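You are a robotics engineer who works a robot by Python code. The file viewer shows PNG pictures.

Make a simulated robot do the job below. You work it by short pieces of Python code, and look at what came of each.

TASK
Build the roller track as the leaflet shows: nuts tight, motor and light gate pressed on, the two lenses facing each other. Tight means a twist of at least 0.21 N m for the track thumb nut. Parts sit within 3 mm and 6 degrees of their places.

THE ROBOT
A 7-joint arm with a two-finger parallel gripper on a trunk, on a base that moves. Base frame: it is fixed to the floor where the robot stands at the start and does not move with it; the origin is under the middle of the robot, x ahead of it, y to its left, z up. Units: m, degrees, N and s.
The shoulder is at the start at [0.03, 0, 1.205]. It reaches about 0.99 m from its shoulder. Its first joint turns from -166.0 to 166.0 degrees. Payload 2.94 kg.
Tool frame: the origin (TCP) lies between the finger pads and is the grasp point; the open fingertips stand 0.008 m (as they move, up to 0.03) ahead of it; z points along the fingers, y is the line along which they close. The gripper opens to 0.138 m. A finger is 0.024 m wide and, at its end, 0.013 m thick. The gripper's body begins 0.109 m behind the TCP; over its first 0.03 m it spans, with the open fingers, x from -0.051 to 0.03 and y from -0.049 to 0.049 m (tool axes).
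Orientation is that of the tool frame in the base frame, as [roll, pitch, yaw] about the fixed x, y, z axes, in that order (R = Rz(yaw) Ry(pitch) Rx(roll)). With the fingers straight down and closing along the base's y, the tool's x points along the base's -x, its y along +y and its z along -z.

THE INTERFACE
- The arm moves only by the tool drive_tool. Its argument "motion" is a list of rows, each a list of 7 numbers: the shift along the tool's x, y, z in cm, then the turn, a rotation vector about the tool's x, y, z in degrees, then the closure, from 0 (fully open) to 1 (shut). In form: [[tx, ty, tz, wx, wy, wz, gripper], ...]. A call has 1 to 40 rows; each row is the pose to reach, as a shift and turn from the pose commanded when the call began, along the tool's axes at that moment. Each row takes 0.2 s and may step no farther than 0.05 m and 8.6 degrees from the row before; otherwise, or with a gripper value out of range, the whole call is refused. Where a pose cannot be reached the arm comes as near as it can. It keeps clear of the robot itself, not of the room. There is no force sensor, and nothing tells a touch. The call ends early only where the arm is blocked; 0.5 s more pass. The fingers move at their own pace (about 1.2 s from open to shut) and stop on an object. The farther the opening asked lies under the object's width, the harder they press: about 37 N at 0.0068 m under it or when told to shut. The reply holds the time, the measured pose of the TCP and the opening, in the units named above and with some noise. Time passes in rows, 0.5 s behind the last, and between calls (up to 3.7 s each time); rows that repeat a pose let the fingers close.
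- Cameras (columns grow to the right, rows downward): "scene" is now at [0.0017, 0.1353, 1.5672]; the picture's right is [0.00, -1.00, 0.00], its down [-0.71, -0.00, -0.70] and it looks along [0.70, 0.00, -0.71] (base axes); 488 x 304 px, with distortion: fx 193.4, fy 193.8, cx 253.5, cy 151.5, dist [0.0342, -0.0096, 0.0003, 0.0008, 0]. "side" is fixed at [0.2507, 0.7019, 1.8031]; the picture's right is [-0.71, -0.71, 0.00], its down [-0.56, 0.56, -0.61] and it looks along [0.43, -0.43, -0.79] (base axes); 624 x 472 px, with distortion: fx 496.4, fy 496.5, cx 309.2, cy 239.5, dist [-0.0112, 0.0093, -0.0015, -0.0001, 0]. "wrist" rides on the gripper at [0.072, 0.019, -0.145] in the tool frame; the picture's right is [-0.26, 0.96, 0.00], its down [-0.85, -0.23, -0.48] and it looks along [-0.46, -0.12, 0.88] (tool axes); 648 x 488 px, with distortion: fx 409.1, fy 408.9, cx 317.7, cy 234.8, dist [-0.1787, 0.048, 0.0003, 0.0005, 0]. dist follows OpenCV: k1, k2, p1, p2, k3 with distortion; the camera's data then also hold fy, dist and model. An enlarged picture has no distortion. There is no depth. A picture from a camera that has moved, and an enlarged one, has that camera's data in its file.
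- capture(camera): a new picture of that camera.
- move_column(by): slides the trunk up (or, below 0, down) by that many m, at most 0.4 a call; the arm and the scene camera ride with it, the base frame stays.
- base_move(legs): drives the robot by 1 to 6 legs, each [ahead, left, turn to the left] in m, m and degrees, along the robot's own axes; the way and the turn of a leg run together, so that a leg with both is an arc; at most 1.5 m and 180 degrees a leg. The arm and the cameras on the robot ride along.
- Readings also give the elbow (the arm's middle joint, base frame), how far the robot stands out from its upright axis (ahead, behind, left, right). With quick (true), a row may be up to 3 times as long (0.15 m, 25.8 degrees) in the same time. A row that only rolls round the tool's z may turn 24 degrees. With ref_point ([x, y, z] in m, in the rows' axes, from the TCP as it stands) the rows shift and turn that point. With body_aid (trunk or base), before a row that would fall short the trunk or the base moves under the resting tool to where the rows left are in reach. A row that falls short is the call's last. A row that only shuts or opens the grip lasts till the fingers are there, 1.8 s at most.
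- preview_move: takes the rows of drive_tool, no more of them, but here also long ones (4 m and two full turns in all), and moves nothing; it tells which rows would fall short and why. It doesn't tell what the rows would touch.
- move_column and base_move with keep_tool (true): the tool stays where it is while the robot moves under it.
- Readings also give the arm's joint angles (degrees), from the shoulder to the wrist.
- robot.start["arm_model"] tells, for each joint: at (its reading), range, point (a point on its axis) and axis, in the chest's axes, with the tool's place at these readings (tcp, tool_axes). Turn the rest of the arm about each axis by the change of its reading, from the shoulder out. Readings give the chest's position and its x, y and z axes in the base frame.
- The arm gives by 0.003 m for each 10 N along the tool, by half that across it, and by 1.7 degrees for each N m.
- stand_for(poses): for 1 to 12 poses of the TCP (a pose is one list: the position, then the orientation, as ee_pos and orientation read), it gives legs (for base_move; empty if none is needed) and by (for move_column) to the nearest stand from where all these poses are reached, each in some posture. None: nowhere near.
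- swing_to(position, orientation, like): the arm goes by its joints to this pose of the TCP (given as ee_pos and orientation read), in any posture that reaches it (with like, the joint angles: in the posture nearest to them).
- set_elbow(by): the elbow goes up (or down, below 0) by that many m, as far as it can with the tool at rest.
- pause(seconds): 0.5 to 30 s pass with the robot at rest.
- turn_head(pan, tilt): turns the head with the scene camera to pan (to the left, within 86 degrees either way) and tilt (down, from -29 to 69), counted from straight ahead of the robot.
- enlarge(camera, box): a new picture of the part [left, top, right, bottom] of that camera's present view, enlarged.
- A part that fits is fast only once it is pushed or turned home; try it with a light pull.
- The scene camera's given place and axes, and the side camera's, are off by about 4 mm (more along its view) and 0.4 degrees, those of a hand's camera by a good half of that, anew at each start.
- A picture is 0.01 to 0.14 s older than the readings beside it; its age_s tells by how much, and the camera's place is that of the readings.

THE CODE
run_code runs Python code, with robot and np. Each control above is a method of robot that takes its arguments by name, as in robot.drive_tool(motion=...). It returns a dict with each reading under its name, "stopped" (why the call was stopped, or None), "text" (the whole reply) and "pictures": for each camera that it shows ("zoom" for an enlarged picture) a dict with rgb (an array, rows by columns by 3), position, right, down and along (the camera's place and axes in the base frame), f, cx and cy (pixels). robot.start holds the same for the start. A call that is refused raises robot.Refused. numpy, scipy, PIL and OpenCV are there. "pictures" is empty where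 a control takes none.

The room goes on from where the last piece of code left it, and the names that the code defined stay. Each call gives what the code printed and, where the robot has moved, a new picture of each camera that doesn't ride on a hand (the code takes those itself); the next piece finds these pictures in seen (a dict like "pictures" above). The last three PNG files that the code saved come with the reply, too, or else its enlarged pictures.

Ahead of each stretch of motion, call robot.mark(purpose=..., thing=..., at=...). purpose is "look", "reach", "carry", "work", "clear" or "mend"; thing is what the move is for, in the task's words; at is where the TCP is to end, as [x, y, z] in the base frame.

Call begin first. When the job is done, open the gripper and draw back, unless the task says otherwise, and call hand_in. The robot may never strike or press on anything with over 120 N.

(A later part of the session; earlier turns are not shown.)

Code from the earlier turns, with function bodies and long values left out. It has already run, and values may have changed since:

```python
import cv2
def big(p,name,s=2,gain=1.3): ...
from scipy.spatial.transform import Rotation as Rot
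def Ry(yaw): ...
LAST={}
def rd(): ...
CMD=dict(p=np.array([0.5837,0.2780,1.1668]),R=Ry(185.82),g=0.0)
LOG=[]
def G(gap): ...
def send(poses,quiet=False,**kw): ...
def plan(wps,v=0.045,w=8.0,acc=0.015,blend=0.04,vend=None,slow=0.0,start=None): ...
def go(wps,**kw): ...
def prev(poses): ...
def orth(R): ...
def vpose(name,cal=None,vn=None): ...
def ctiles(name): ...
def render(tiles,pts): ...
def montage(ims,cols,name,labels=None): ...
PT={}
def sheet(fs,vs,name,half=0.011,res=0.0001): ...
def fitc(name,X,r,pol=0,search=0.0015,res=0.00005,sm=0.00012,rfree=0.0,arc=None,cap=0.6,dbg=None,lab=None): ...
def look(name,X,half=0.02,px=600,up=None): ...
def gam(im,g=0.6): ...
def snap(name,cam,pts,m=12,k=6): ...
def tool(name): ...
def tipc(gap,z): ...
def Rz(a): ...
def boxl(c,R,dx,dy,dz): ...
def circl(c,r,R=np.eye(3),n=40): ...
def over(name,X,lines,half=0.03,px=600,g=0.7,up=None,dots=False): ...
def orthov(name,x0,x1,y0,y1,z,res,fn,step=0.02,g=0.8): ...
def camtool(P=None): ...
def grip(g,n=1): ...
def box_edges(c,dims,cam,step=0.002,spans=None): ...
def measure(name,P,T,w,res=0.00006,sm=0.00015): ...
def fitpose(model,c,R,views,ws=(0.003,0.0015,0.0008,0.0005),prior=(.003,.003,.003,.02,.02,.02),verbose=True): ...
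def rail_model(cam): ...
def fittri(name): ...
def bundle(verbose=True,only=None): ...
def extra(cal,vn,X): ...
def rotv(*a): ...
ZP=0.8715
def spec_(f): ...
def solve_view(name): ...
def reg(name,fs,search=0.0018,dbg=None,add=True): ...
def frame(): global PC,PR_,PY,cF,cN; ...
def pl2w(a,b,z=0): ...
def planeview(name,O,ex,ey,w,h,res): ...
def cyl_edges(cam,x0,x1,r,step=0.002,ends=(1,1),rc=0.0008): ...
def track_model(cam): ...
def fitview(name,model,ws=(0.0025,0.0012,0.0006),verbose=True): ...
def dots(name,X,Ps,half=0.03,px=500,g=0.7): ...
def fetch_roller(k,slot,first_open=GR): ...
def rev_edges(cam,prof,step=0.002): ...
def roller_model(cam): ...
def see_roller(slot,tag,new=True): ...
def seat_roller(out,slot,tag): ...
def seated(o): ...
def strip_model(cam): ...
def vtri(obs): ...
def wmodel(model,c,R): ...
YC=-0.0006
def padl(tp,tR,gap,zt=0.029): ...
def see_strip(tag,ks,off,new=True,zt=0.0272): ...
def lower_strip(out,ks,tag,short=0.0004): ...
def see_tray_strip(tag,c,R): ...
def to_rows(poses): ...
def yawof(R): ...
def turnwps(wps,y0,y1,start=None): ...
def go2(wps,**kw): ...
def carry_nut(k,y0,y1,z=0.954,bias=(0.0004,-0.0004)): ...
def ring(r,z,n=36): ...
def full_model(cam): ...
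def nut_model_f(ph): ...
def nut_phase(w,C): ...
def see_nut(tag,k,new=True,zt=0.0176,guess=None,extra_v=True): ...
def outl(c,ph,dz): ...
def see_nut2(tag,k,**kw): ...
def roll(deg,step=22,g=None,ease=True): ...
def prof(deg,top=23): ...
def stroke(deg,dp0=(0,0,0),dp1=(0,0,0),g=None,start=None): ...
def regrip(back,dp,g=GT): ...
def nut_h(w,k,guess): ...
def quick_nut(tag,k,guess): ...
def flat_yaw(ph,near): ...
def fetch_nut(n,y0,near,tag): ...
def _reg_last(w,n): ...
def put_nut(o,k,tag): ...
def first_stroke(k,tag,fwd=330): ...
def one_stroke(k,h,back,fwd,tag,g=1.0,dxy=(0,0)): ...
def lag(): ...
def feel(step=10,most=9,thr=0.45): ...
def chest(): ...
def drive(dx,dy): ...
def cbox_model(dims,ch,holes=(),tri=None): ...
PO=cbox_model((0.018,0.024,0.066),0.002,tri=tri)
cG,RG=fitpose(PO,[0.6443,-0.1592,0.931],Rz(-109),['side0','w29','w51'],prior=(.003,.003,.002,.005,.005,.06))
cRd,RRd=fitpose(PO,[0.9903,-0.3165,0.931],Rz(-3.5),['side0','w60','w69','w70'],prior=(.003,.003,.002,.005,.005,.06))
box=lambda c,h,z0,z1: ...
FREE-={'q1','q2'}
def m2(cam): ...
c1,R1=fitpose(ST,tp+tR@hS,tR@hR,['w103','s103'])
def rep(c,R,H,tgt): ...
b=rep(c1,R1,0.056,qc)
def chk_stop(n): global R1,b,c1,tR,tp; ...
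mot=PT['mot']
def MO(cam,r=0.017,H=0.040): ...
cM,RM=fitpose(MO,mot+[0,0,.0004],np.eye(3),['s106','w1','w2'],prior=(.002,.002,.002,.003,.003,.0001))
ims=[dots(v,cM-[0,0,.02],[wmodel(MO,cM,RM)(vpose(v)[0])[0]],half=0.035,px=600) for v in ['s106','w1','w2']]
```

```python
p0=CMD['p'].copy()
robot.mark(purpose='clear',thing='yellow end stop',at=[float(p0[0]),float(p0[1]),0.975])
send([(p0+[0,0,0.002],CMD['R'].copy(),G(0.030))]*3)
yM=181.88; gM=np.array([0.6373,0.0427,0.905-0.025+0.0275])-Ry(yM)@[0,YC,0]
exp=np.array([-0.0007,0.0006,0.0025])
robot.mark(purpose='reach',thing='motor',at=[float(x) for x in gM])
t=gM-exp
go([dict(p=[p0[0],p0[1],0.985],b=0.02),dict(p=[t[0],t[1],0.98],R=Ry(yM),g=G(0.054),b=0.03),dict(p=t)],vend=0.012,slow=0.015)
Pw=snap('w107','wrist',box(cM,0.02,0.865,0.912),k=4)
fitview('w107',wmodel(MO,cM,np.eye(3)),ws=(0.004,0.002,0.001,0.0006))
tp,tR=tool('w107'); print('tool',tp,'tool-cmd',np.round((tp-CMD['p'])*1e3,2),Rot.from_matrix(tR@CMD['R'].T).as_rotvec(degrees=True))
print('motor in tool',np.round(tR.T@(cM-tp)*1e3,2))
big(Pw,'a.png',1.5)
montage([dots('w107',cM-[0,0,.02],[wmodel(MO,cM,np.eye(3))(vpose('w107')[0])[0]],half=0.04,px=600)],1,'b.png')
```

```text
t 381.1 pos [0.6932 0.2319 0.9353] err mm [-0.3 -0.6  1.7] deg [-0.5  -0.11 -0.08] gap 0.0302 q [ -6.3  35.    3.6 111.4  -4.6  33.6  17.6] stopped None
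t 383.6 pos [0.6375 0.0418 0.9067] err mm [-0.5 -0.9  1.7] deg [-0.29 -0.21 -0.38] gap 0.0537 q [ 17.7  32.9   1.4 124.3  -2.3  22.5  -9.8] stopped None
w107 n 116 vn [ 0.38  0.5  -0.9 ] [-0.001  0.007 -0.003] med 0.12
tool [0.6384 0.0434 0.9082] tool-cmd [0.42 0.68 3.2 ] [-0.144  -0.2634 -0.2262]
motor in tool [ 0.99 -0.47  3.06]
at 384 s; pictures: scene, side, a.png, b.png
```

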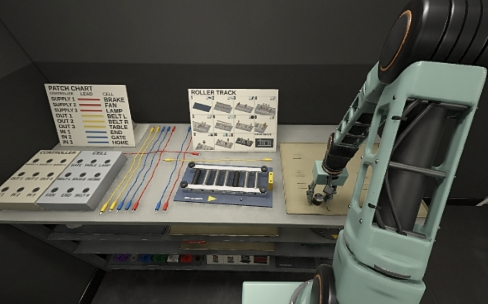

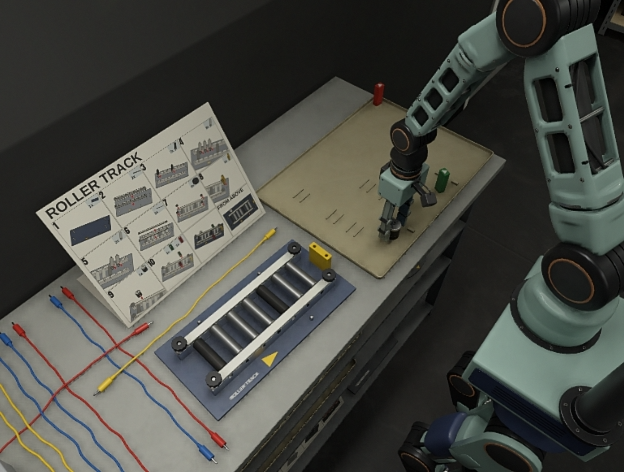

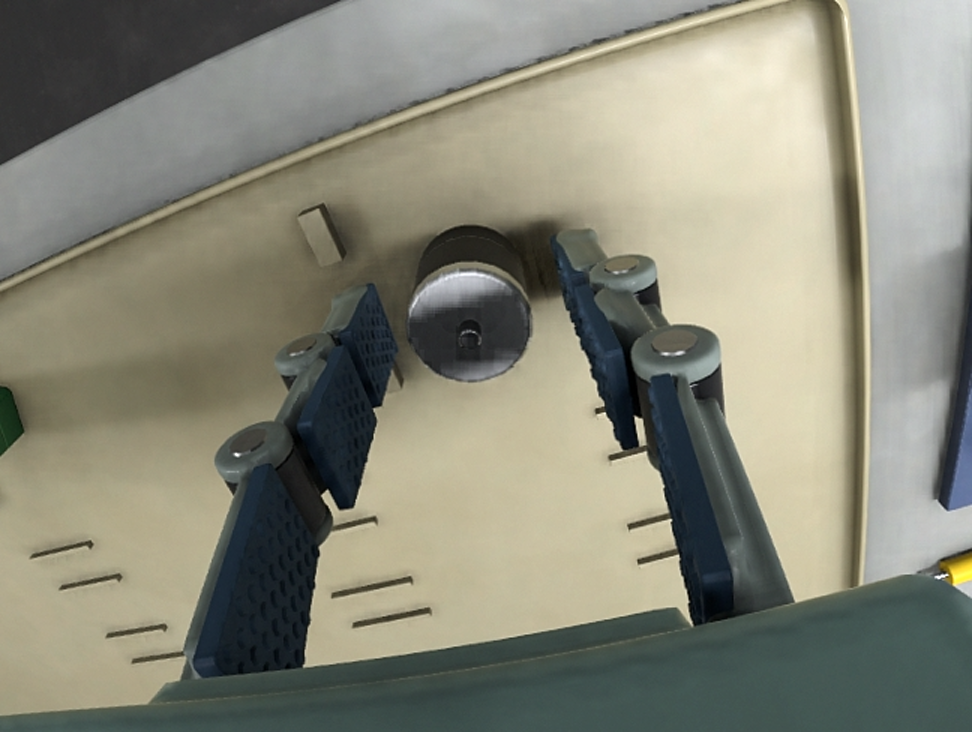

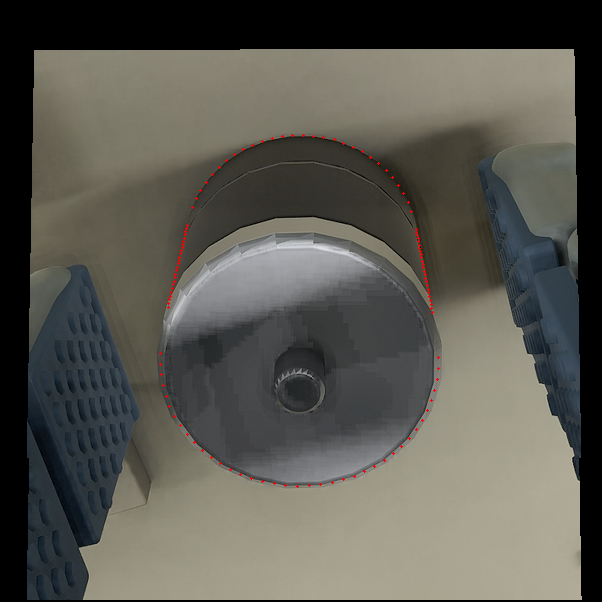

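```python
grip(1.0)
Pw=snap('w108','wrist',box(cM,0.02,0.865,0.912),k=4)
fitview('w108',wmodel(MO,cM,np.eye(3)),ws=(0.003,0.002,0.001,0.0006))
tp,tR=tool('w108'); hM=tR.T@(cM-tp); hRM=tR.T; print('motor in tool',np.round(hM*1e3,2))
assert 0.029<rd()['gap']<0.036
pM=PT['pM']; hov=pM+[0.001,0,0.007+0.040]-Ry(yM)@hM-[0,0.0005,0.001]
robot.mark(purpose='carry',thing='motor',at=[float(hov[0]),float(hov[1]),float(hov[2]-0.018)])
p0=CMD['p'].copy()
go([dict(p=[p0[0],p0[1],1.0],b=0.035),dict(p=[hov[0],hov[1],1.0],R=Ry(yM),b=0.035),dict(p=hov)],vend=0.01,slow=0.02)
def chk(n,model,h,hr,H,tgt,pts,prior=(.002,.002,.002,.02,.02,.02),extra=()):
    global tp,tR,c1,R1,b,Pw
    Pw=snap('w%d'%n,'wrist',box(tgt,0.03,0.87,0.89+H)+pts,k=4)
    snap('s%d'%n,'side',box(tgt,0.035,0.87,0.90+H))
    fitview('w%d'%n,full_model)
    tp,tR=tool('w%d'%n); print('tool',tp,'tool-cmd',np.round((tp-CMD['p'])*1e3,2),Rot.from_matrix(tR@CMD['R'].T).as_rotvec(degrees=True))
    c1,R1=fitpose(model,tp+tR@h,tR@hr,['w%d'%n,'s%d'%n,*extra],prior=prior); b=rep(c1,R1,H,np.r_[tgt[:2],ZP]); print('in tool',np.round(tR.T@(c1-tp)*1e3,2))
    pg=ring(0.004,-0.001,20)[0]+tgt
    ims=[dots(v,np.r_[tgt[:2],0.875+H/2],[wmodel(model,c1,R1)(vpose(v)[0])[0],full_model(vpose(v)[0])[0],pg],half=0.05,px=750) for v in('w%d'%n,'s%d'%n)]
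    montage(ims,2,'a.png')
FREE.discard('pM')
ptsM=[[0.60,0.44,0.87],[0.60,0.62,0.87],[0.79,0.62,0.87],[0.79,0.42,0.87]]
chk(109,MO,hM,hRM,0.040,pM,ptsM,prior=(.002,.002,.002,.02,.02,.0001))
big(Pw,'b.png',1.5)
```

```text
t 384.3 pos [0.6374 0.0418 0.9068] err mm [-0.6 -0.9  1.8] deg [-0.29 -0.31 -0.38] gap 0.034 q [ 17.6  32.8   1.4 124.4  -2.4  22.5  -9.8] stopped None
w108 n 116 vn [ 0.69  0.33 -1.01] [0.006 0.022 0.   ] med 0.18
motor in tool [ 0.83 -0.85  3.1 ]
t 388.4 pos [0.7689 0.5182 0.9311] err mm [ 1.  -1.6 -0.3] deg [-0.29 -0.31 -0.38] gap 0.034 q [-29.1  62.1   6.6  57.1  -7.   61.   40. ] stopped None
w109 n 170 vn [-0.56 -0.17 -0.09] [-0.036 -0.023 -0.018] med 0.12
tool [0.7694 0.5194 0.9325] tool-cmd [ 1.43 -0.37  1.12] [-0.2239 -0.34   -0.2305]
fit shift mm [ 0.22  0.48 -0.55] deg [-0.35 -0.03  0.  ] [('w109', 101, 0.1), ('s109', 90, 0.21)]
bottom [0.7689 0.5187 0.8889] off mm [ 2.73 -0.71 17.36] yaw -0.02 tilt [-0.09  0.44]
in tool [ 0.59 -0.38  3.65]
at 388 s; pictures: scene, side, a.png, b.png
```

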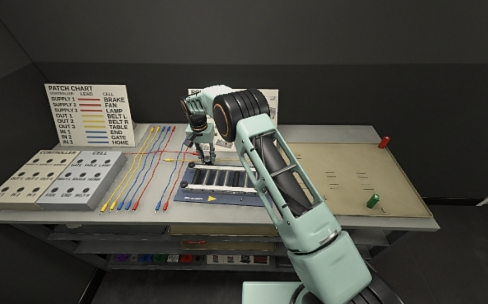

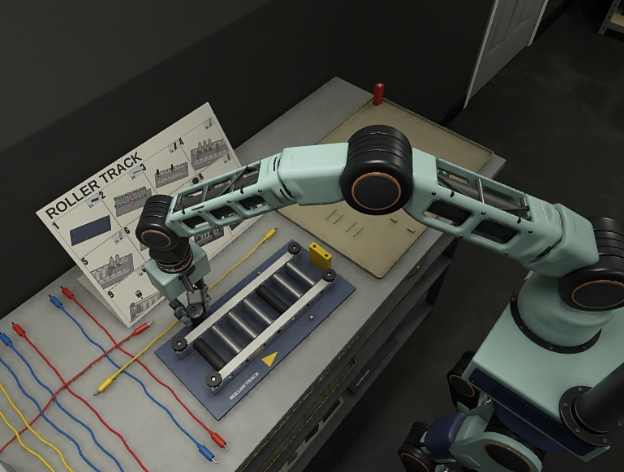

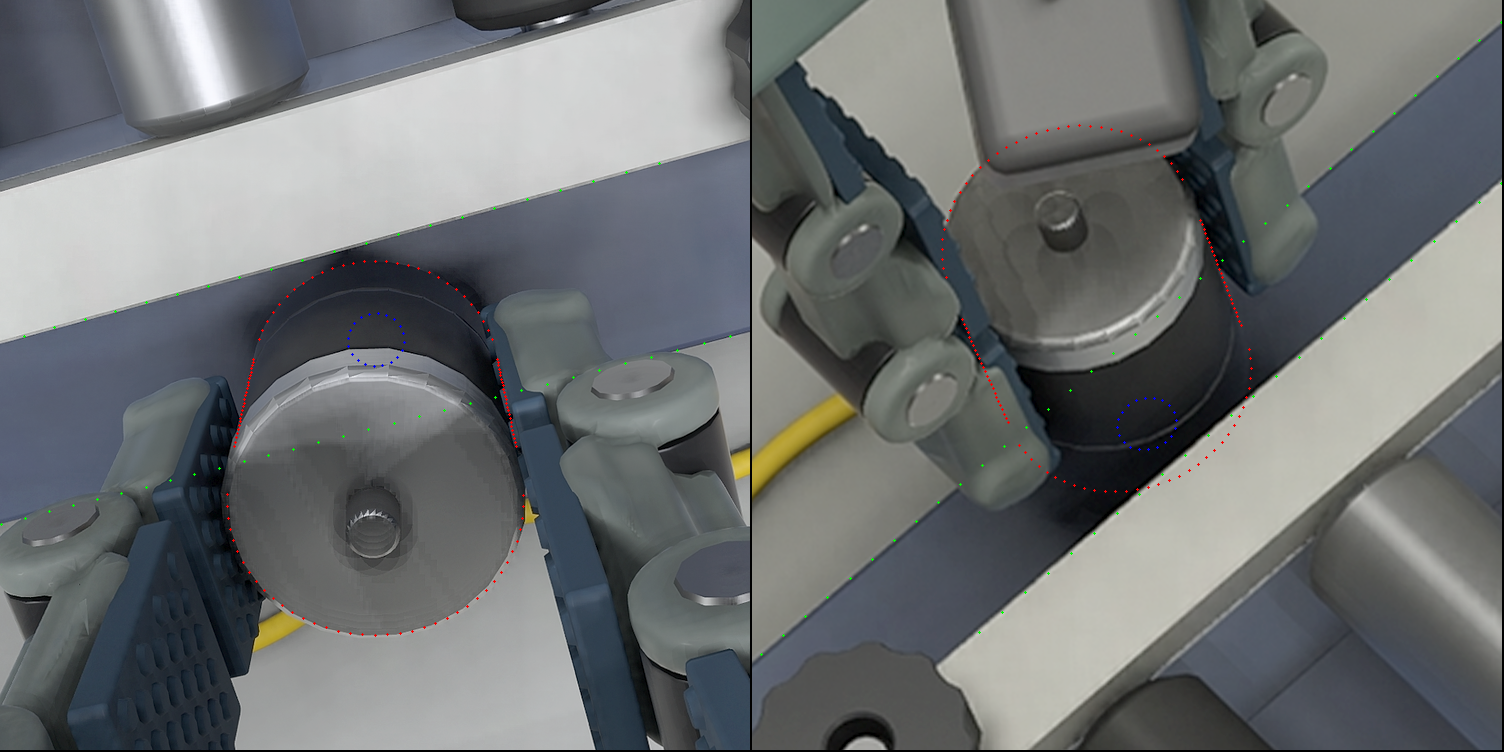

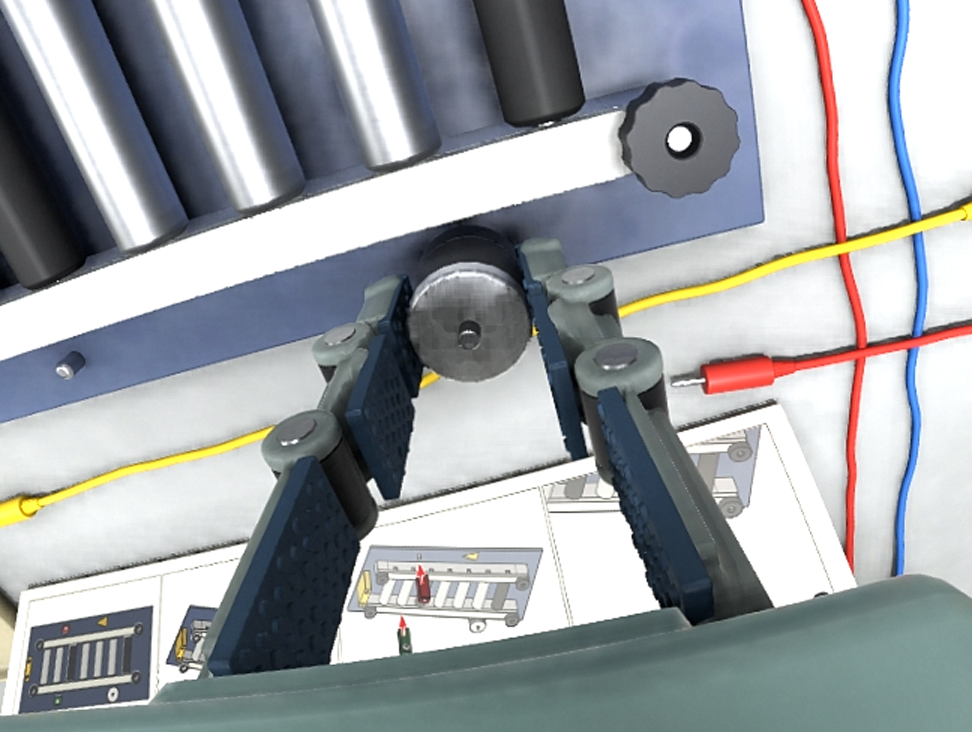

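```python
p1=CMD['p']-(b-pM)*[1,1,0]
go([dict(p=p1-[0,0,0.003],R=Rot.from_rotvec([0.25,0.1,0],degrees=True).as_matrix()@CMD['R'],b=0.0015),dict(p=p1-[0,0,0.009])],v=0.004)
chk(110,MO,hM,hRM,0.040,pM,ptsM,prior=(.002,.002,.002,.02,.02,.0001))
```

```text
t 389.2 pos [0.7656 0.5205 0.9231] err mm [0.4 0.  0.7] deg [-0.54 -0.31 -0.38] gap 0.034 q [-29.3  62.5   6.5  57.9  -7.   59.9  40.4] stopped None
w110 n 172 vn [-0.05  0.65 -0.42] [-0.077 -0.003  0.043] med 0.12
tool [0.7656 0.5206 0.924 ] tool-cmd [0.41 0.14 1.57] [-0.5804 -0.3908 -0.211 ]
fit shift mm [ 0.34  0.33 -0.83] deg [-0.28  0.23 -0.  ] [('w110', 94, 0.1), ('s110', 68, 0.12)]
bottom [0.765  0.5197 0.88  ] off mm [-1.13  0.33  8.53] yaw 0.0 tilt [0.22 0.47]
in tool [ 0.48 -0.52  3.93]
at 389 s; pictures: scene, side, a.png
```

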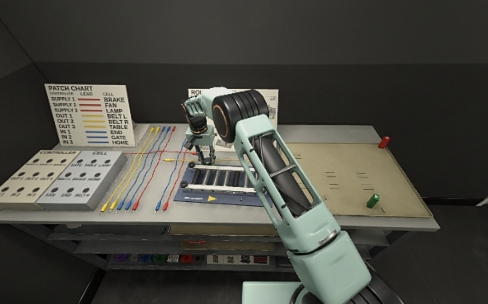

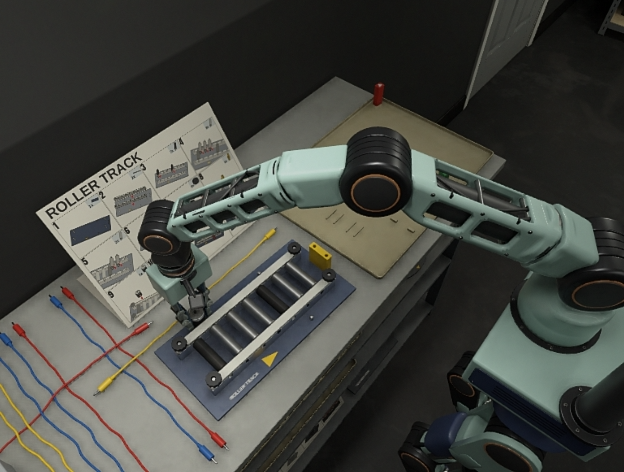

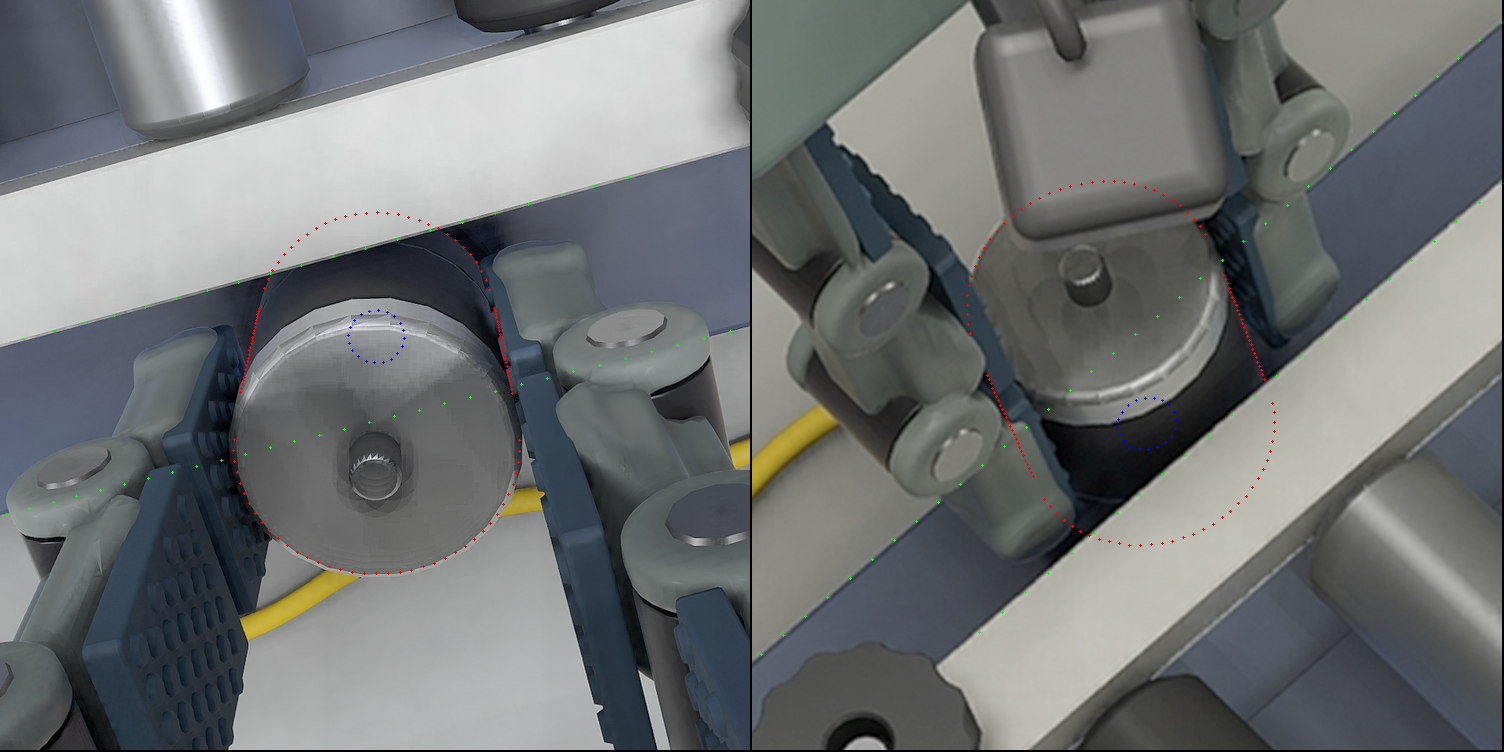

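```python
robot.mark(purpose='work',thing='motor',at=[float(CMD['p'][0]+0.0008),float(CMD['p'][1]),float(CMD['p'][2]-0.0085)])
p1=CMD['p']+[0.0008,-0.0003,0]; zM0=p1[2]-(b[2]-ZP)   # command at which it would just touch the plate
go([dict(p=p1-[0,0,0.001],b=0.0005),dict(p=[p1[0],p1[1],zM0-0.003])],v=0.003)
chk(111,MO,hM,hRM,0.040,pM,ptsM,prior=(.002,.002,.002,.02,.02,.0001))
```

```text
t 390.2 pos [0.7665 0.52   0.9149] err mm [ 0.5 -0.2  4. ] deg [-0.54 -0.41 -0.38] gap 0.034 q [-29.3  63.5   6.4  57.6  -7.   59.2  40.3] stopped None
w111 n 171 vn [-0.59 -0.63  0.43] [-0.032 -0.01   0.002] med 0.06
tool [0.7665 0.52   0.915 ] tool-cmd [ 0.53 -0.18  4.19] [-0.4712 -0.4524 -0.2383]
fit shift mm [ 0.19  0.71 -0.2 ] deg [-0.84  0.03 -0.  ] [('w111', 96, 0.13), ('s111', 63, 0.21)]
bottom [0.766  0.5192 0.8717] off mm [-0.17 -0.22  0.24] yaw -0.02 tilt [-0.04  0.92]
in tool [ 0.61 -0.15  3.3 ]
at 390 s; pictures: scene, side, a.png
```

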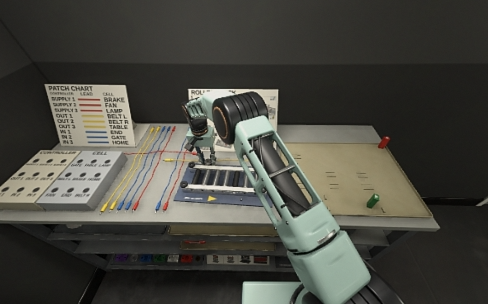

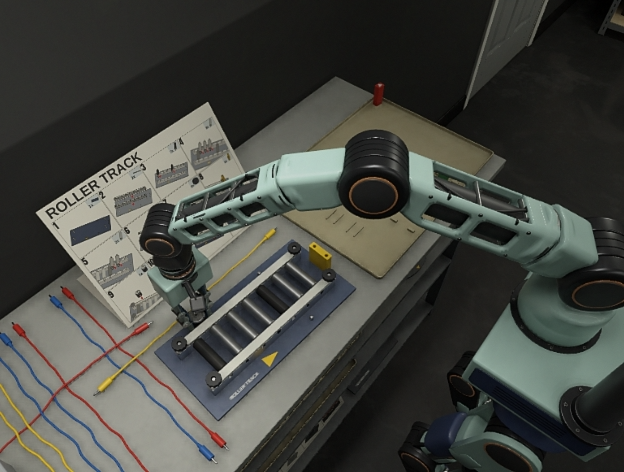

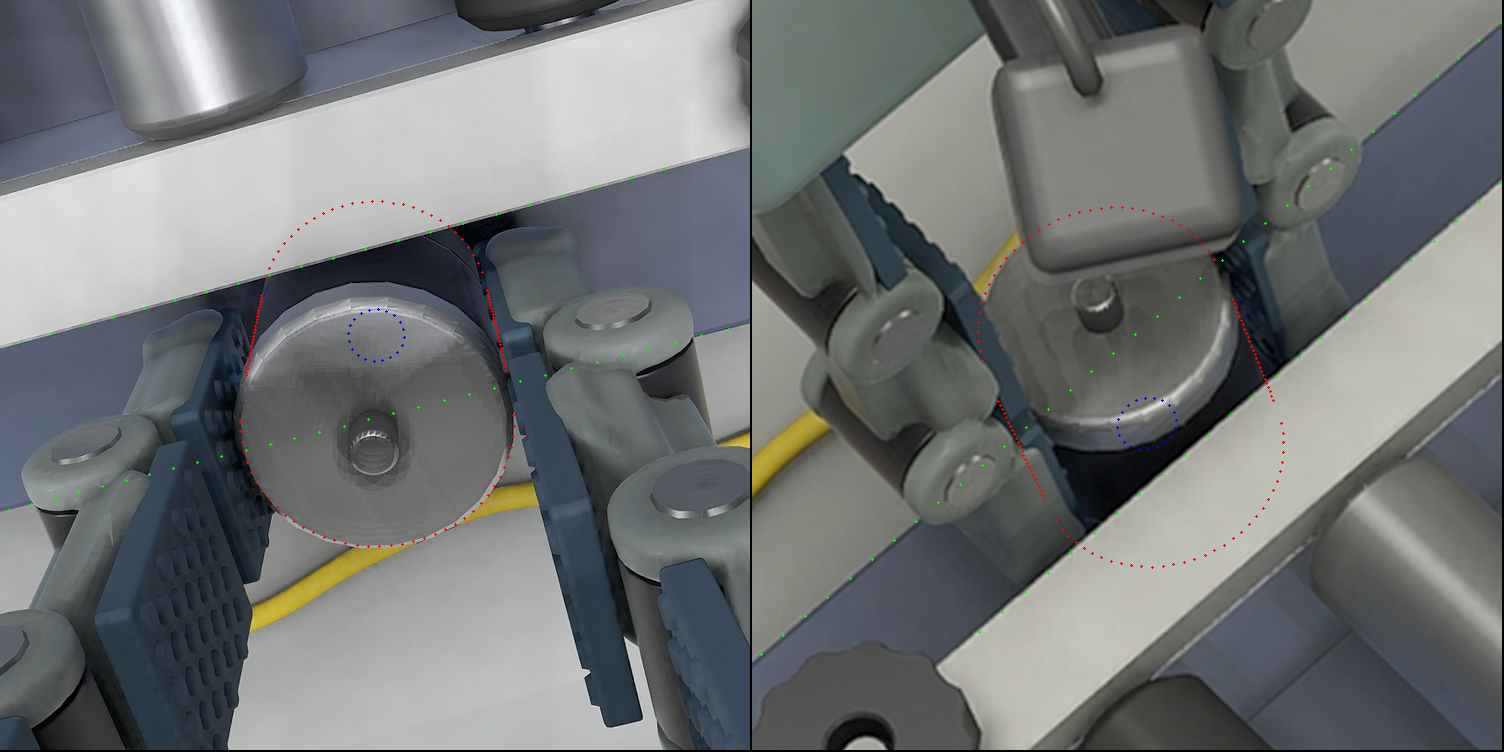

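```python
pp=CMD['p'].copy()
pl=plan([dict(p=[pp[0],pp[1],zM0-0.010])],v=0.003); send(pl+[pl[-1]])
chk(112,MO,hM,hRM,0.040,pM,ptsM,prior=(.002,.002,.002,.005,.005,.0001))
```

```text
t 391.1 pos [0.7658 0.5192 0.9125] err mm [-0.2 -1.   8.6] deg [-0.44 -0.4  -0.38] gap 0.034 q [-29.3  63.8   6.4  57.1  -7.   59.3  40.3] stopped None
w112 n 171 vn [-0.61 -0.7   0.07] [-0.05  -0.003 -0.073] med 0.12
tool [0.7666 0.5196 0.9142] tool-cmd [ 0.58 -0.56 10.3 ] [-0.4366 -0.4844 -0.2393]
fit shift mm [ 0.26  0.6  -0.23] deg [-0.57  0.08 -0.  ] [('w112', 92, 0.13), ('s112', 60, 0.24)]
bottom [0.7661 0.5189 0.8708] off mm [-0.06 -0.48 -0.68] yaw -0.02 tilt [-0.02  0.61]
in tool [ 0.55 -0.25  3.33]
at 391 s; pictures: scene, side, a.png
```

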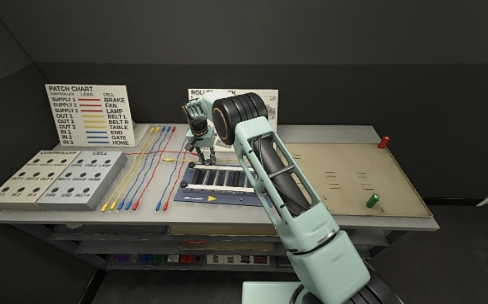

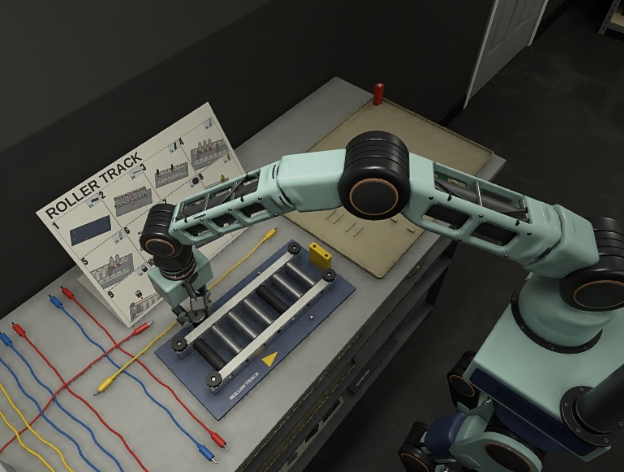

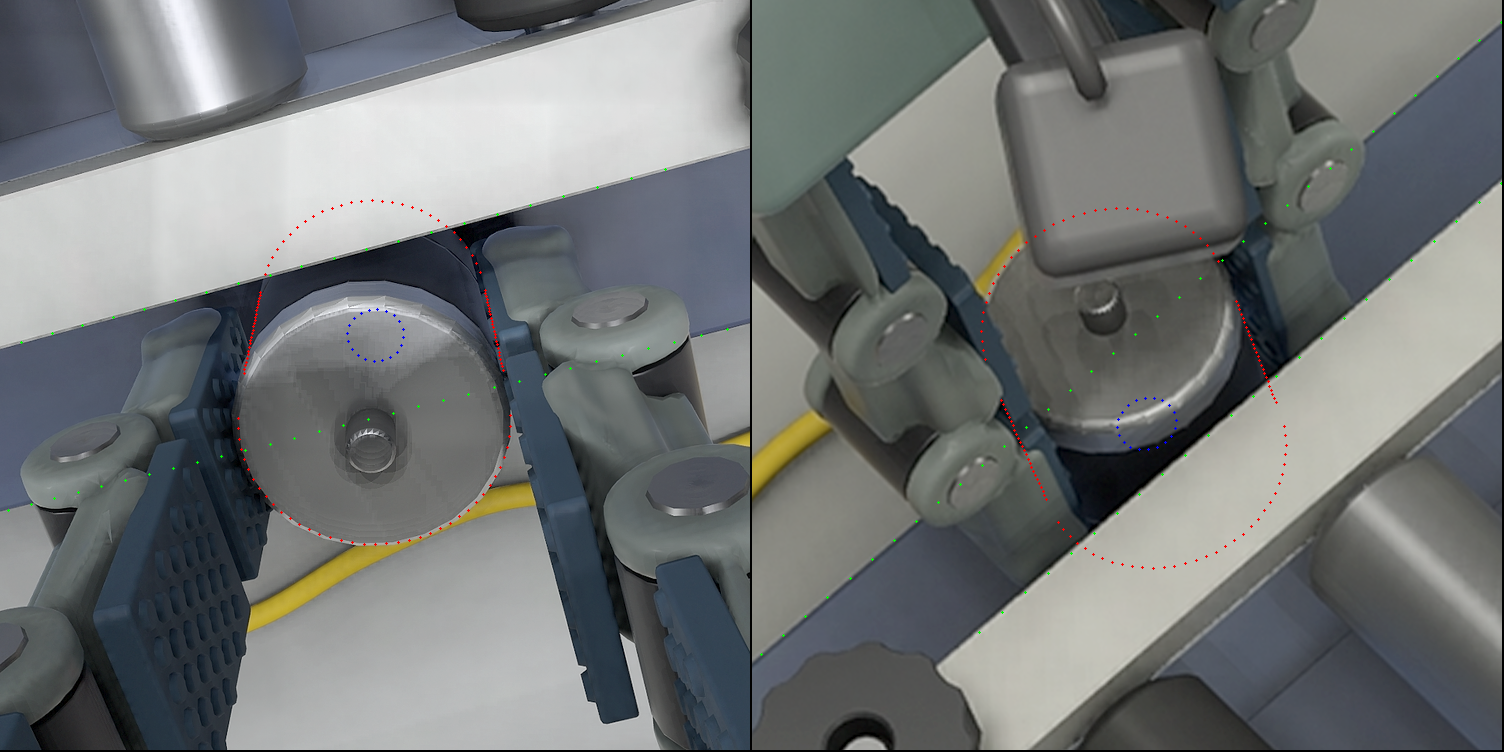

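```python
pl=plan([dict(p=[pp[0],pp[1],0.9151])],v=0.004); send(pl+[pl[-1]])
chk(113,MO,hM,hRM,0.040,pM,ptsM,prior=(.002,.002,.002,.005,.005,.0001))
X=np.r_[pM[:2],0.9115]
ims=[gam(look(v,X,0.02,450)[0],0.7) for v in ('s111','s112','s113')]
for im in ims: cv2.line(im,(0,225),(449,225),(255,0,0),1); cv2.line(im,(225,0),(225,449),(255,0,0),1)
montage(ims,3,'b.png')
```

```text
t 392.0 pos [0.7658 0.5192 0.9125] err mm [-0.2 -1.  -2.6] deg [-0.44 -0.4  -0.38] gap 0.034 q [-29.3  63.3   6.3  57.9  -7.   59.   40.3] stopped None
w113 n 174 vn [-0.62 -0.69  0.04] [-0.049 -0.005 -0.08 ] med 0.12
tool [0.7666 0.5196 0.9142] tool-cmd [ 0.61 -0.55 -0.95] [-0.4654 -0.458  -0.2465]
fit shift mm [ 0.47  0.59 -0.46] deg [-0.63  0.12  0.  ] [('w113', 93, 0.16), ('s113', 62, 0.21)]
bottom [0.7663 0.5189 0.8706] off mm [ 0.13 -0.55 -0.91] yaw -0.03 tilt [0.04 0.71]
in tool [ 0.34 -0.27  3.56]
at 392 s; pictures: scene, side, a.png, b.png
```

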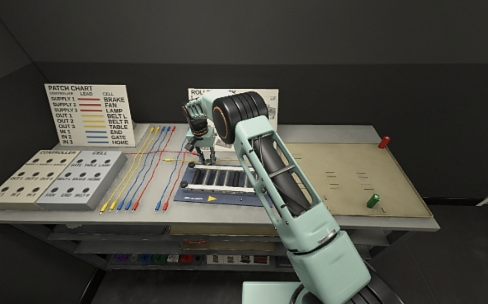

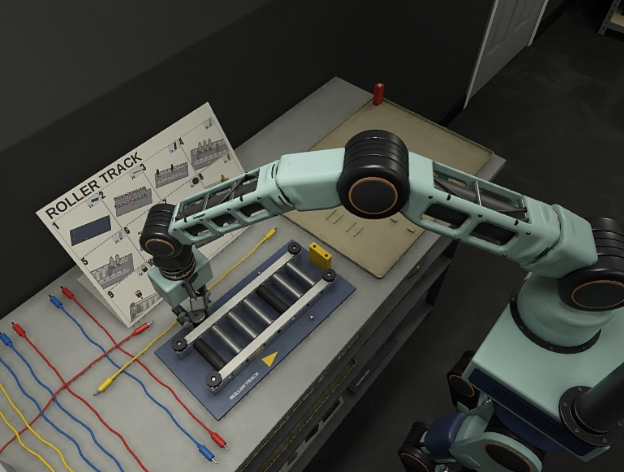

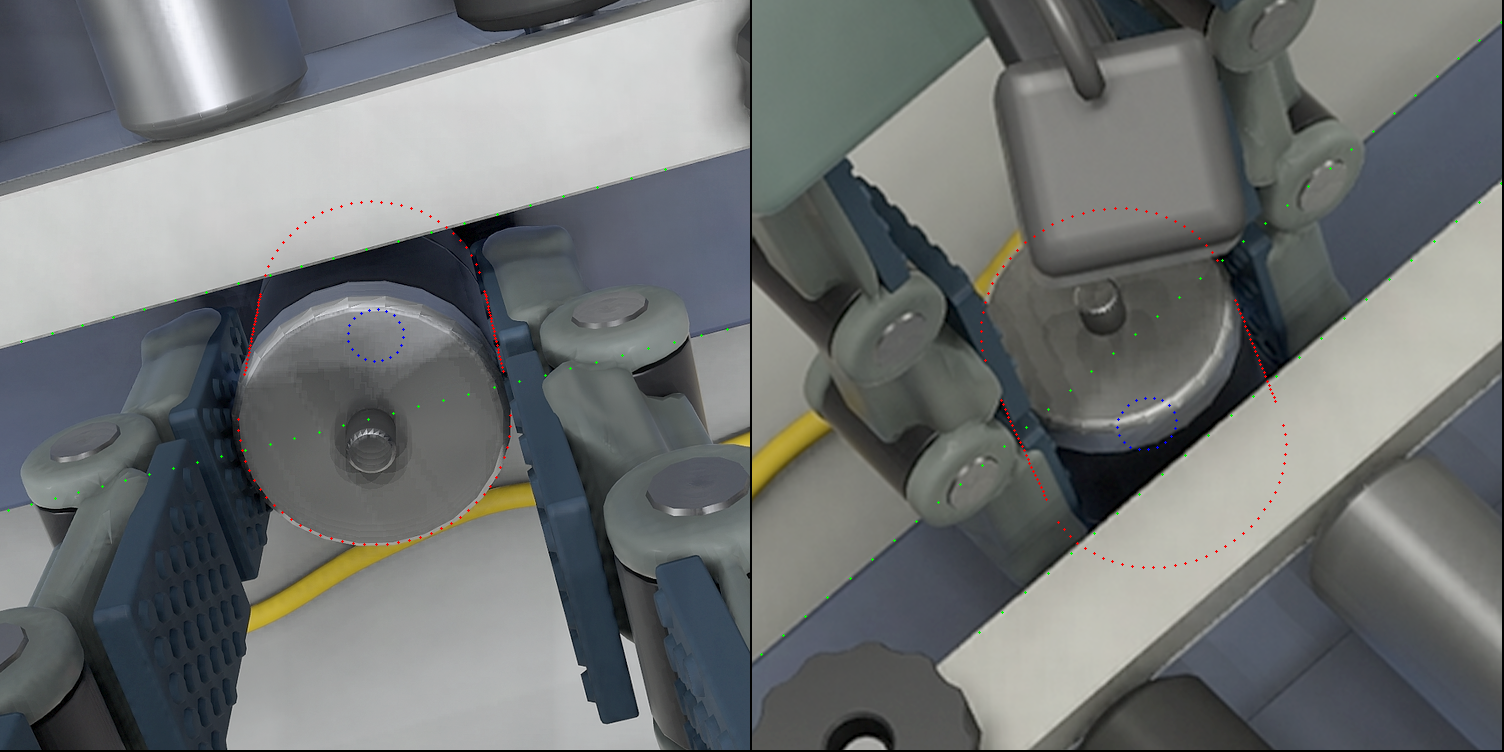

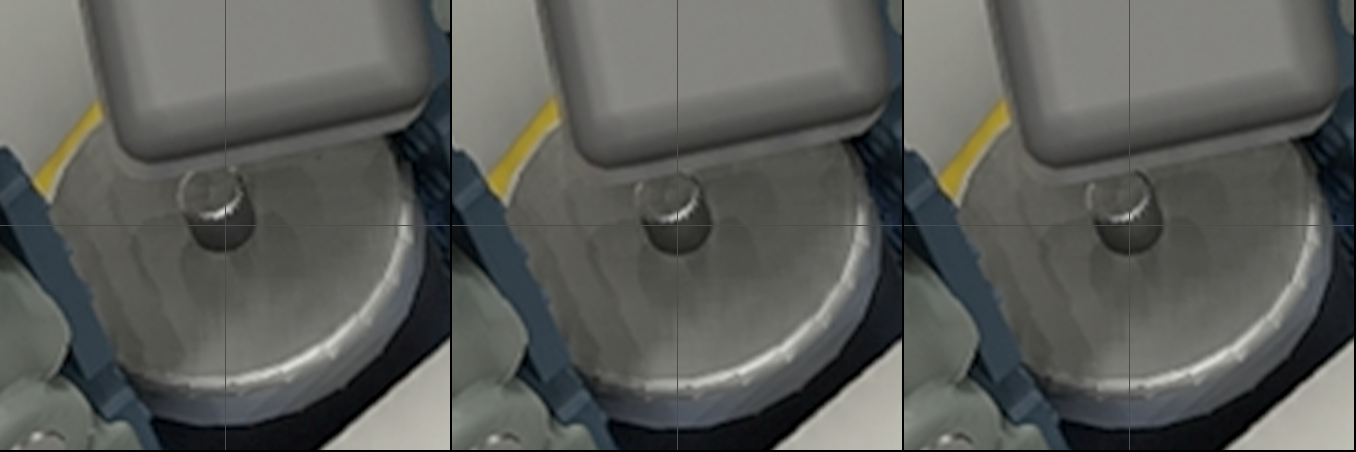

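```python
for i in range(1,len(LOG)):
    d=LOG[i][1]-LOG[i-1][1]
    if d[2]>0.0008 and np.linalg.norm(d[:2])<0.02:
        print(round(LOG[i][0],1),'move',np.round(d*1e3,1),'err before',np.round(LOG[i-1][2],1),'after',np.round(LOG[i][2],1),'gap',LOG[i][4])
print(LAST['text'] if 'text' in LAST else LAST.keys())
```

```text
139.3 move [ 0.  0. 30.] err before [-1.2 -0.7  1.7] after [-0.  -1.6  1.3] gap 0.0182
180.5 move [0. 0. 2.] err before [ 0.1 -0.6  0.9] after [-1.8  0.2  1.1] gap 0.0292
381.1 move [0. 0. 2.] err before [-0.9  0.7  4.1] after [-0.3 -0.6  1.7] gap 0.0302
392.0 move [ 0.   0.  11.2] err before [-0.2 -1.   8.6] after [-0.2 -1.  -2.6] gap 0.034
clock: 392.0
ee_pos: [0.7658, 0.5192, 0.9125]
orientation: [-179.8, 0.3, -178.5]
finger_gap: 0.034
joint angles: [-29.3, 63.3, 6.3, 57.9, -7.0, 59.0, 40.3]
elbow: [0.5226, 0.3098, 1.3357]
joints allow a turn about the tool's z of: [150.0, -230.0]
trunk travel left (down, up): [-0.425, 0.029]
robot x, y, heading: [0.2218, 0.1146, 6.2]
stands out: [0.636, 0.283, 0.4, 0.283]
chest position: [0.2221, 0.1098, 1.2035]
chest axes: [[0.9944, 0.1058, -0.0004], [-0.1058, 0.9944, -0.0003], [0.0004, 0.0003, 1.0]]
head pan, tilt: [0.2, 45.5]
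at 392 s; pictures: none, as the robot has not moved
```

```python
p0=CMD['p'].copy()
robot.mark(purpose='clear',thing='motor',at=[float(p0[0]),float(p0[1]),0.985])
send([(p0-[0,0,0.002],CMD['R'].copy(),CMD['g'])]+[(p0-[0,0,0.002],CMD['R'].copy(),G(0.046))]*4)
yG=360+float(np.degrees(np.arctan2(RG[1,0],RG[0,0]))); RG=Rz(yG); cG=np.array([0.6448,-0.1594,0.9307])
gG=cG+[0,0,0.0015]-Ry(yG)@[0,YC,0]; t=gG-[-0.001,0.0004,0.0028]
robot.mark(purpose='reach',thing='green light gate post',at=[float(x) for x in gG])
p0=CMD['p'].copy()
pl=plan([dict(p=[p0[0],p0[1],0.998],b=0.03),dict(p=[t[0],t[1],1.003],R=Ry(yG),b=0.03),dict(p=t)],vend=0.012,slow=0.025); prev(pl); send(pl)
Pw=snap('w114','wrist',box(cG,0.02,0.865,0.935),k=4)
fitview('w114',wmodel(PO,cG,RG),ws=(0.004,0.002,0.001,0.0006))
tp,tR=tool('w114'); print('tool',tp,'tool-cmd',np.round((tp-CMD['p'])*1e3,2),Rot.from_matrix(tR@CMD['R'].T).as_rotvec(degrees=True))
print('post in tool',np.round(tR.T@(cG-tp)*1e3,2))
big(Pw,'a.png',1.5)
montage([dots('w114',cG-[0,0,.025],[wmodel(PO,cG,RG)(vpose('w114')[0])[0]],half=0.04,px=700)],1,'b.png')
```

```text
t 393.3 pos [0.7658 0.5192 0.9126] err mm [-0.2 -1.  -0.5] deg [-0.44 -0.4  -0.38] gap 0.0457 q [-29.3  63.4   6.3  57.7  -7.   59.1  40.3] stopped None
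every row is in reach
t 398.3 pos [ 0.6428 -0.16    0.9322] err mm [-2.4 -0.4  2.8] deg [-0.29 -0.22 -0.17] gap 0.0457 q [ 52.7  38.4  14.8 107.4 -15.8  35.8 -93.2] stopped None
w114 n 166 vn [ 1.18 -0.53 -0.3 ] [ 0.013  0.047 -0.   ] med 0.06
tool [ 0.6433 -0.1597  0.9325] tool-cmd [-1.95 -0.08  3.15] [-0.2659 -0.3202 -0.055 ]
post in tool [-0.77 -1.33  1.86]
at 398 s; pictures: scene, side, a.png, b.png
```

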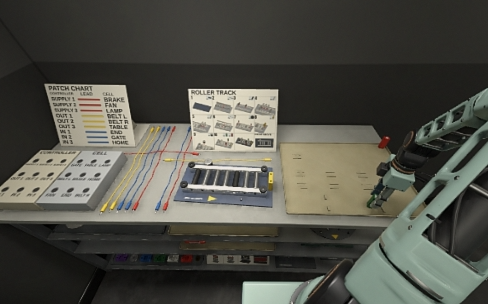

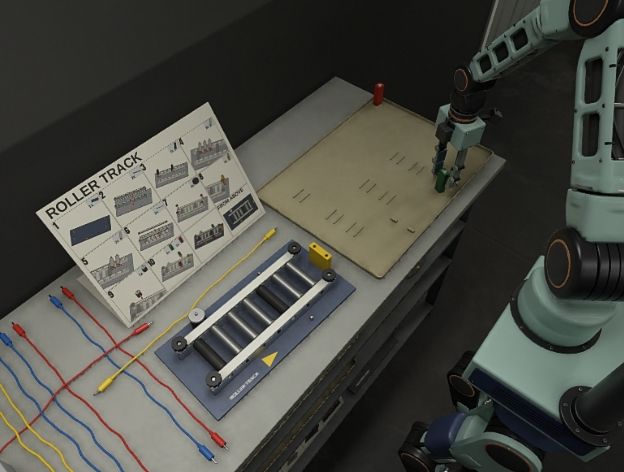

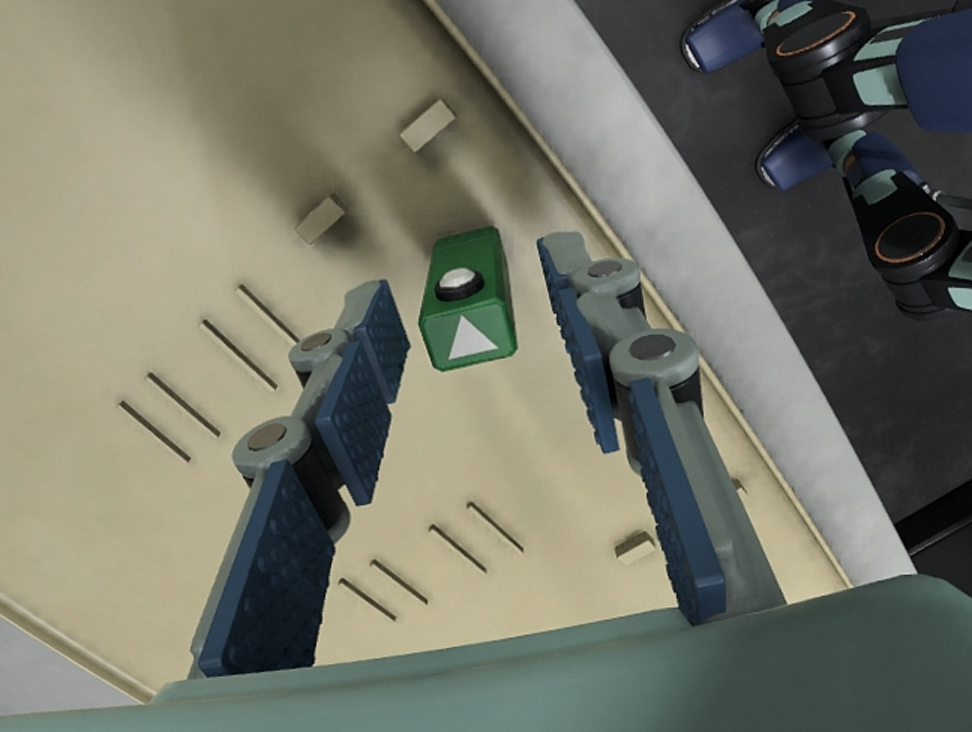

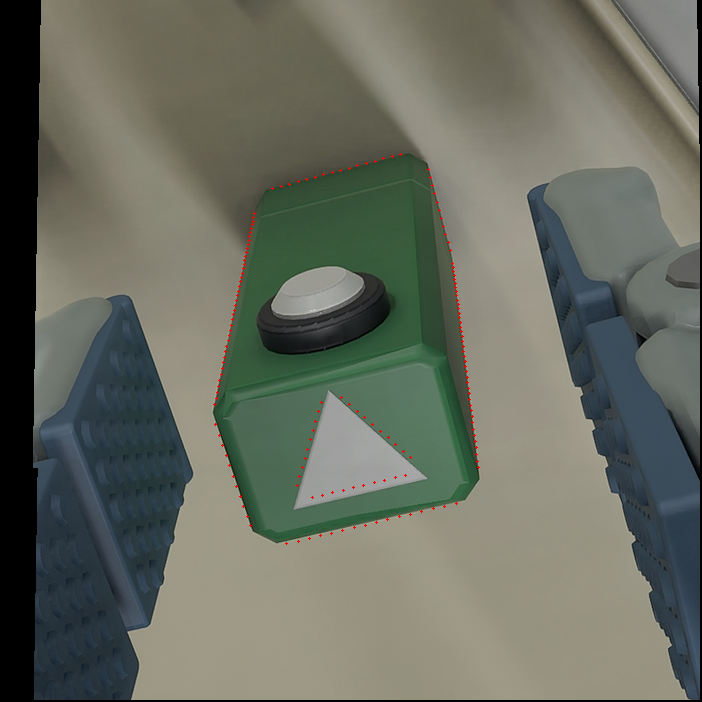

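```python
def post_model(tip=0.0065,base=-0.0045,hw=0.007,zt=0.0003,bev=0.001):
    m0=cbox_model((0.018,0.024,0.066),0.002)
    tri=np.array([(tip,0,zt),(base,hw,zt),(base,-hw,zt)])
    def m(cam):
        P,T=m0(cam); P=P.copy(); k=(P[:,2]>-0.001)
        # far top edges: the bevel's outer or inner rim, whichever makes the outline
        for i in np.where(k)[0]:
            n=np.array([T[i][1],-T[i][0],0]); v=P[i]-cam; sl=(v@n)/abs(v[2])
            P[i]=P[i]*[1,1,0]+([0,0,-bev] if sl<1 else -n*bev)
        for i in range(3):
            a,b_=tri[i],tri[(i+1)%3]; P=np.r_[P,a+(b_-a)*np.linspace(.15,.85,12)[:,None]]; T=np.r_[T,np.tile((b_-a)/np.linalg.norm(b_-a),(12,1))]
        return P,T
    return m
# measure the arrow's corners on the top plane in the close views
def tri_meas(v,c,R,zt):
    res=0.00004; t=np.arange(-0.012,0.012,res); U,V=np.meshgrid(t,t)
    im=render(ctiles(v),c+U[...,None]*R[:,0]+V[...,None]*R[:,1]+[0,0,zt]); mn=im.min(2).astype(np.float32)
    th=(np.percentile(mn[280:320,270:310],50)+np.percentile(mn[100:150,380:440],50))/2
    n,lab=cv2.connectedComponents((mn>th).astype(np.uint8)); M=(lab==lab[300,290]).astype(np.uint8)
    cn=cv2.findContours(M,cv2.RETR_EXTERNAL,cv2.CHAIN_APPROX_NONE)[0][0]; _,tr=cv2.minEnclosingTriangle(cn.astype(np.float32))
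    tr=tr[:,0]*res-0.012; return np.round(tr[np.argsort(tr[:,1])]*1e3,2).tolist()
PO0=lambda cam:tuple(a[:-36] for a in post_model()(cam))
cG2,RG2=fitpose(PO0,cG,RG,['side0','w29','w51','w114'],prior=(.002,.002,.002,.003,.003,.02)); print(cG2,yawof(RG2))
for v in ['w114','w29','side0']: print(v,tri_meas(v,cG2,RG2,0.0003))
cR2,RR2=fitpose(PO0,cRd,Rz(-3.2),['side0','w60','w69','w70'],prior=(.002,.002,.002,.003,.003,.02)); print(cR2,yawof(RR2))
for v in ['w69','w70','side0']: print(v,tri_meas(v,cR2,RR2,0.0003))
```

```text
fit shift mm [0.06 0.1  0.22] deg [-0.03 -0.   -0.04] [('side0', 136, 0.08), ('w29', 136, 0.19), ('w51', 109, 0.05), ('w114', 136, 0.06)]
[ 0.6449 -0.1595  0.9309] -108.77191119051548
w114 [[-5.059999942779541, -7.130000114440918], [7.010000228881836, -0.18000000715255737], [-4.900000095367432, 6.889999866485596]]
w29 [[-5.380000114440918, -6.510000228881836], [6.619999885559082, 0.3400000035762787], [-5.289999961853027, 7.480000019073486]]
side0 [[-5.159999847412109, -7.130000114440918], [7.039999961853027, -0.1599999964237213], [-5.239999771118164, 7.210000038146973]]
fit shift mm [0.22 0.02 0.37] deg [-0.06 -0.08 -0.19] [('side0', 136, 0.09), ('w60', 94, 0.04), ('w69', 120, 0.22), ('w70', 136, 0.08)]
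[ 0.9909 -0.3163  0.9309] -3.3933480924580706
w69 [[-4.960000038146973, -6.739999771118164], [7.050000190734863, 0.28999999165534973], [-4.960000038146973, 7.309999942779541]]
w70 [[-5.119999885559082, -7.0], [6.860000133514404, 0.029999999329447746], [-5.269999980926514, 7.070000171661377]]
side0 [[-5.21999979019165, -7.210000038146973], [7.099999904632568, 0.09000000357627869], [-5.369999885559082, 7.159999847412109]]
at 398 s; pictures: none, as the robot has not moved
```

```python
PO=post_model(0.007,-0.005,0.007); cG,RG=cG2,Rz(yawof(RG2)); cRd,RRd=cR2,Rz(yawof(RR2))
d=tR@[-0.0008,-0.00075,0]; d[2]=0
send([(CMD['p']+d,CMD['R'].copy(),G(0.034))]); grip(1.0)
Pw=snap('w115','wrist',box(cG,0.02,0.865,0.935),k=4)
fitview('w115',wmodel(PO,cG,RG),ws=(0.003,0.002,0.001,0.0006))
tp,tR=tool('w115'); hG=tR.T@(cG-tp); hRG=tR.T@RG; print('post in tool',np.round(hG*1e3,2))
assert 0.019<rd()['gap']<0.026
pG=PT['pG']; yq=181.88; hov=pG+[0,0,0.007+0.066]-Ry(yq)@hG-[0,0.0003,0.002]
robot.mark(purpose='carry',thing='green light gate post',at=[float(hov[0]),float(hov[1]),float(hov[2]-0.018)])
p0=CMD['p'].copy()
go([dict(p=[p0[0],p0[1],1.025],b=0.035),dict(p=[hov[0],hov[1],1.028],R=Ry(yq),b=0.035),dict(p=hov)],vend=0.01,slow=0.02)
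FREE.discard('pG')
ptsG=[[0.60,0.22,0.87],[0.60,0.48,0.87],[0.79,0.48,0.87],[0.80,0.22,0.87]]
chk(116,PO,hG,hRG,0.066,pG,ptsG)
big(Pw,'b.png',1.5)
```

```text
t 399.1 pos [ 0.6458 -0.1587  0.9322] err mm [-0.4  0.4  2.8] deg [-0.29 -0.22 -0.17] gap 0.0333 q [ 52.5  38.4  14.8 107.2 -15.8  35.9 -93. ] stopped None
t 399.9 pos [ 0.6457 -0.1587  0.9321] err mm [-0.5  0.4  2.7] deg [-0.29 -0.22 -0.17] gap 0.024 q [ 52.5  38.4  14.8 107.2 -15.8  35.9 -93. ] stopped None
w115 n 160 vn [ 0.33 -0.94 -0.28] [ 0.021 -0.016 -0.021] med 0.06
post in tool [ 0.66 -0.63  1.15]
t 404.1 pos [0.7693 0.35   0.9574] err mm [-2.   0.3  3. ] deg [-0.29 -0.31 -0.08] gap 0.024 q [-12.6  46.1   9.   85.   -9.1  49.5  29.1] stopped None
w116 n 149 vn [ 0.08 -0.72  0.12] [-0.026  0.058 -0.072] med 0.12
tool [0.771  0.3501 0.9572] tool-cmd [-0.3   0.35  2.76] [-0.2457 -0.2961 -0.0612]
fit shift mm [-0.3   0.11 -0.61] deg [-0.07  0.02  0.17] [('w116', 164, 0.1), ('s116', 160, 0.14)]
bottom [0.7712 0.3496 0.8894] off mm [ 0.61  0.2  17.94] yaw -177.94 tilt [-0.51 -0.22]
in tool [ 0.36 -0.73  1.76]
at 404 s; pictures: scene, side, a.png, b.png
```

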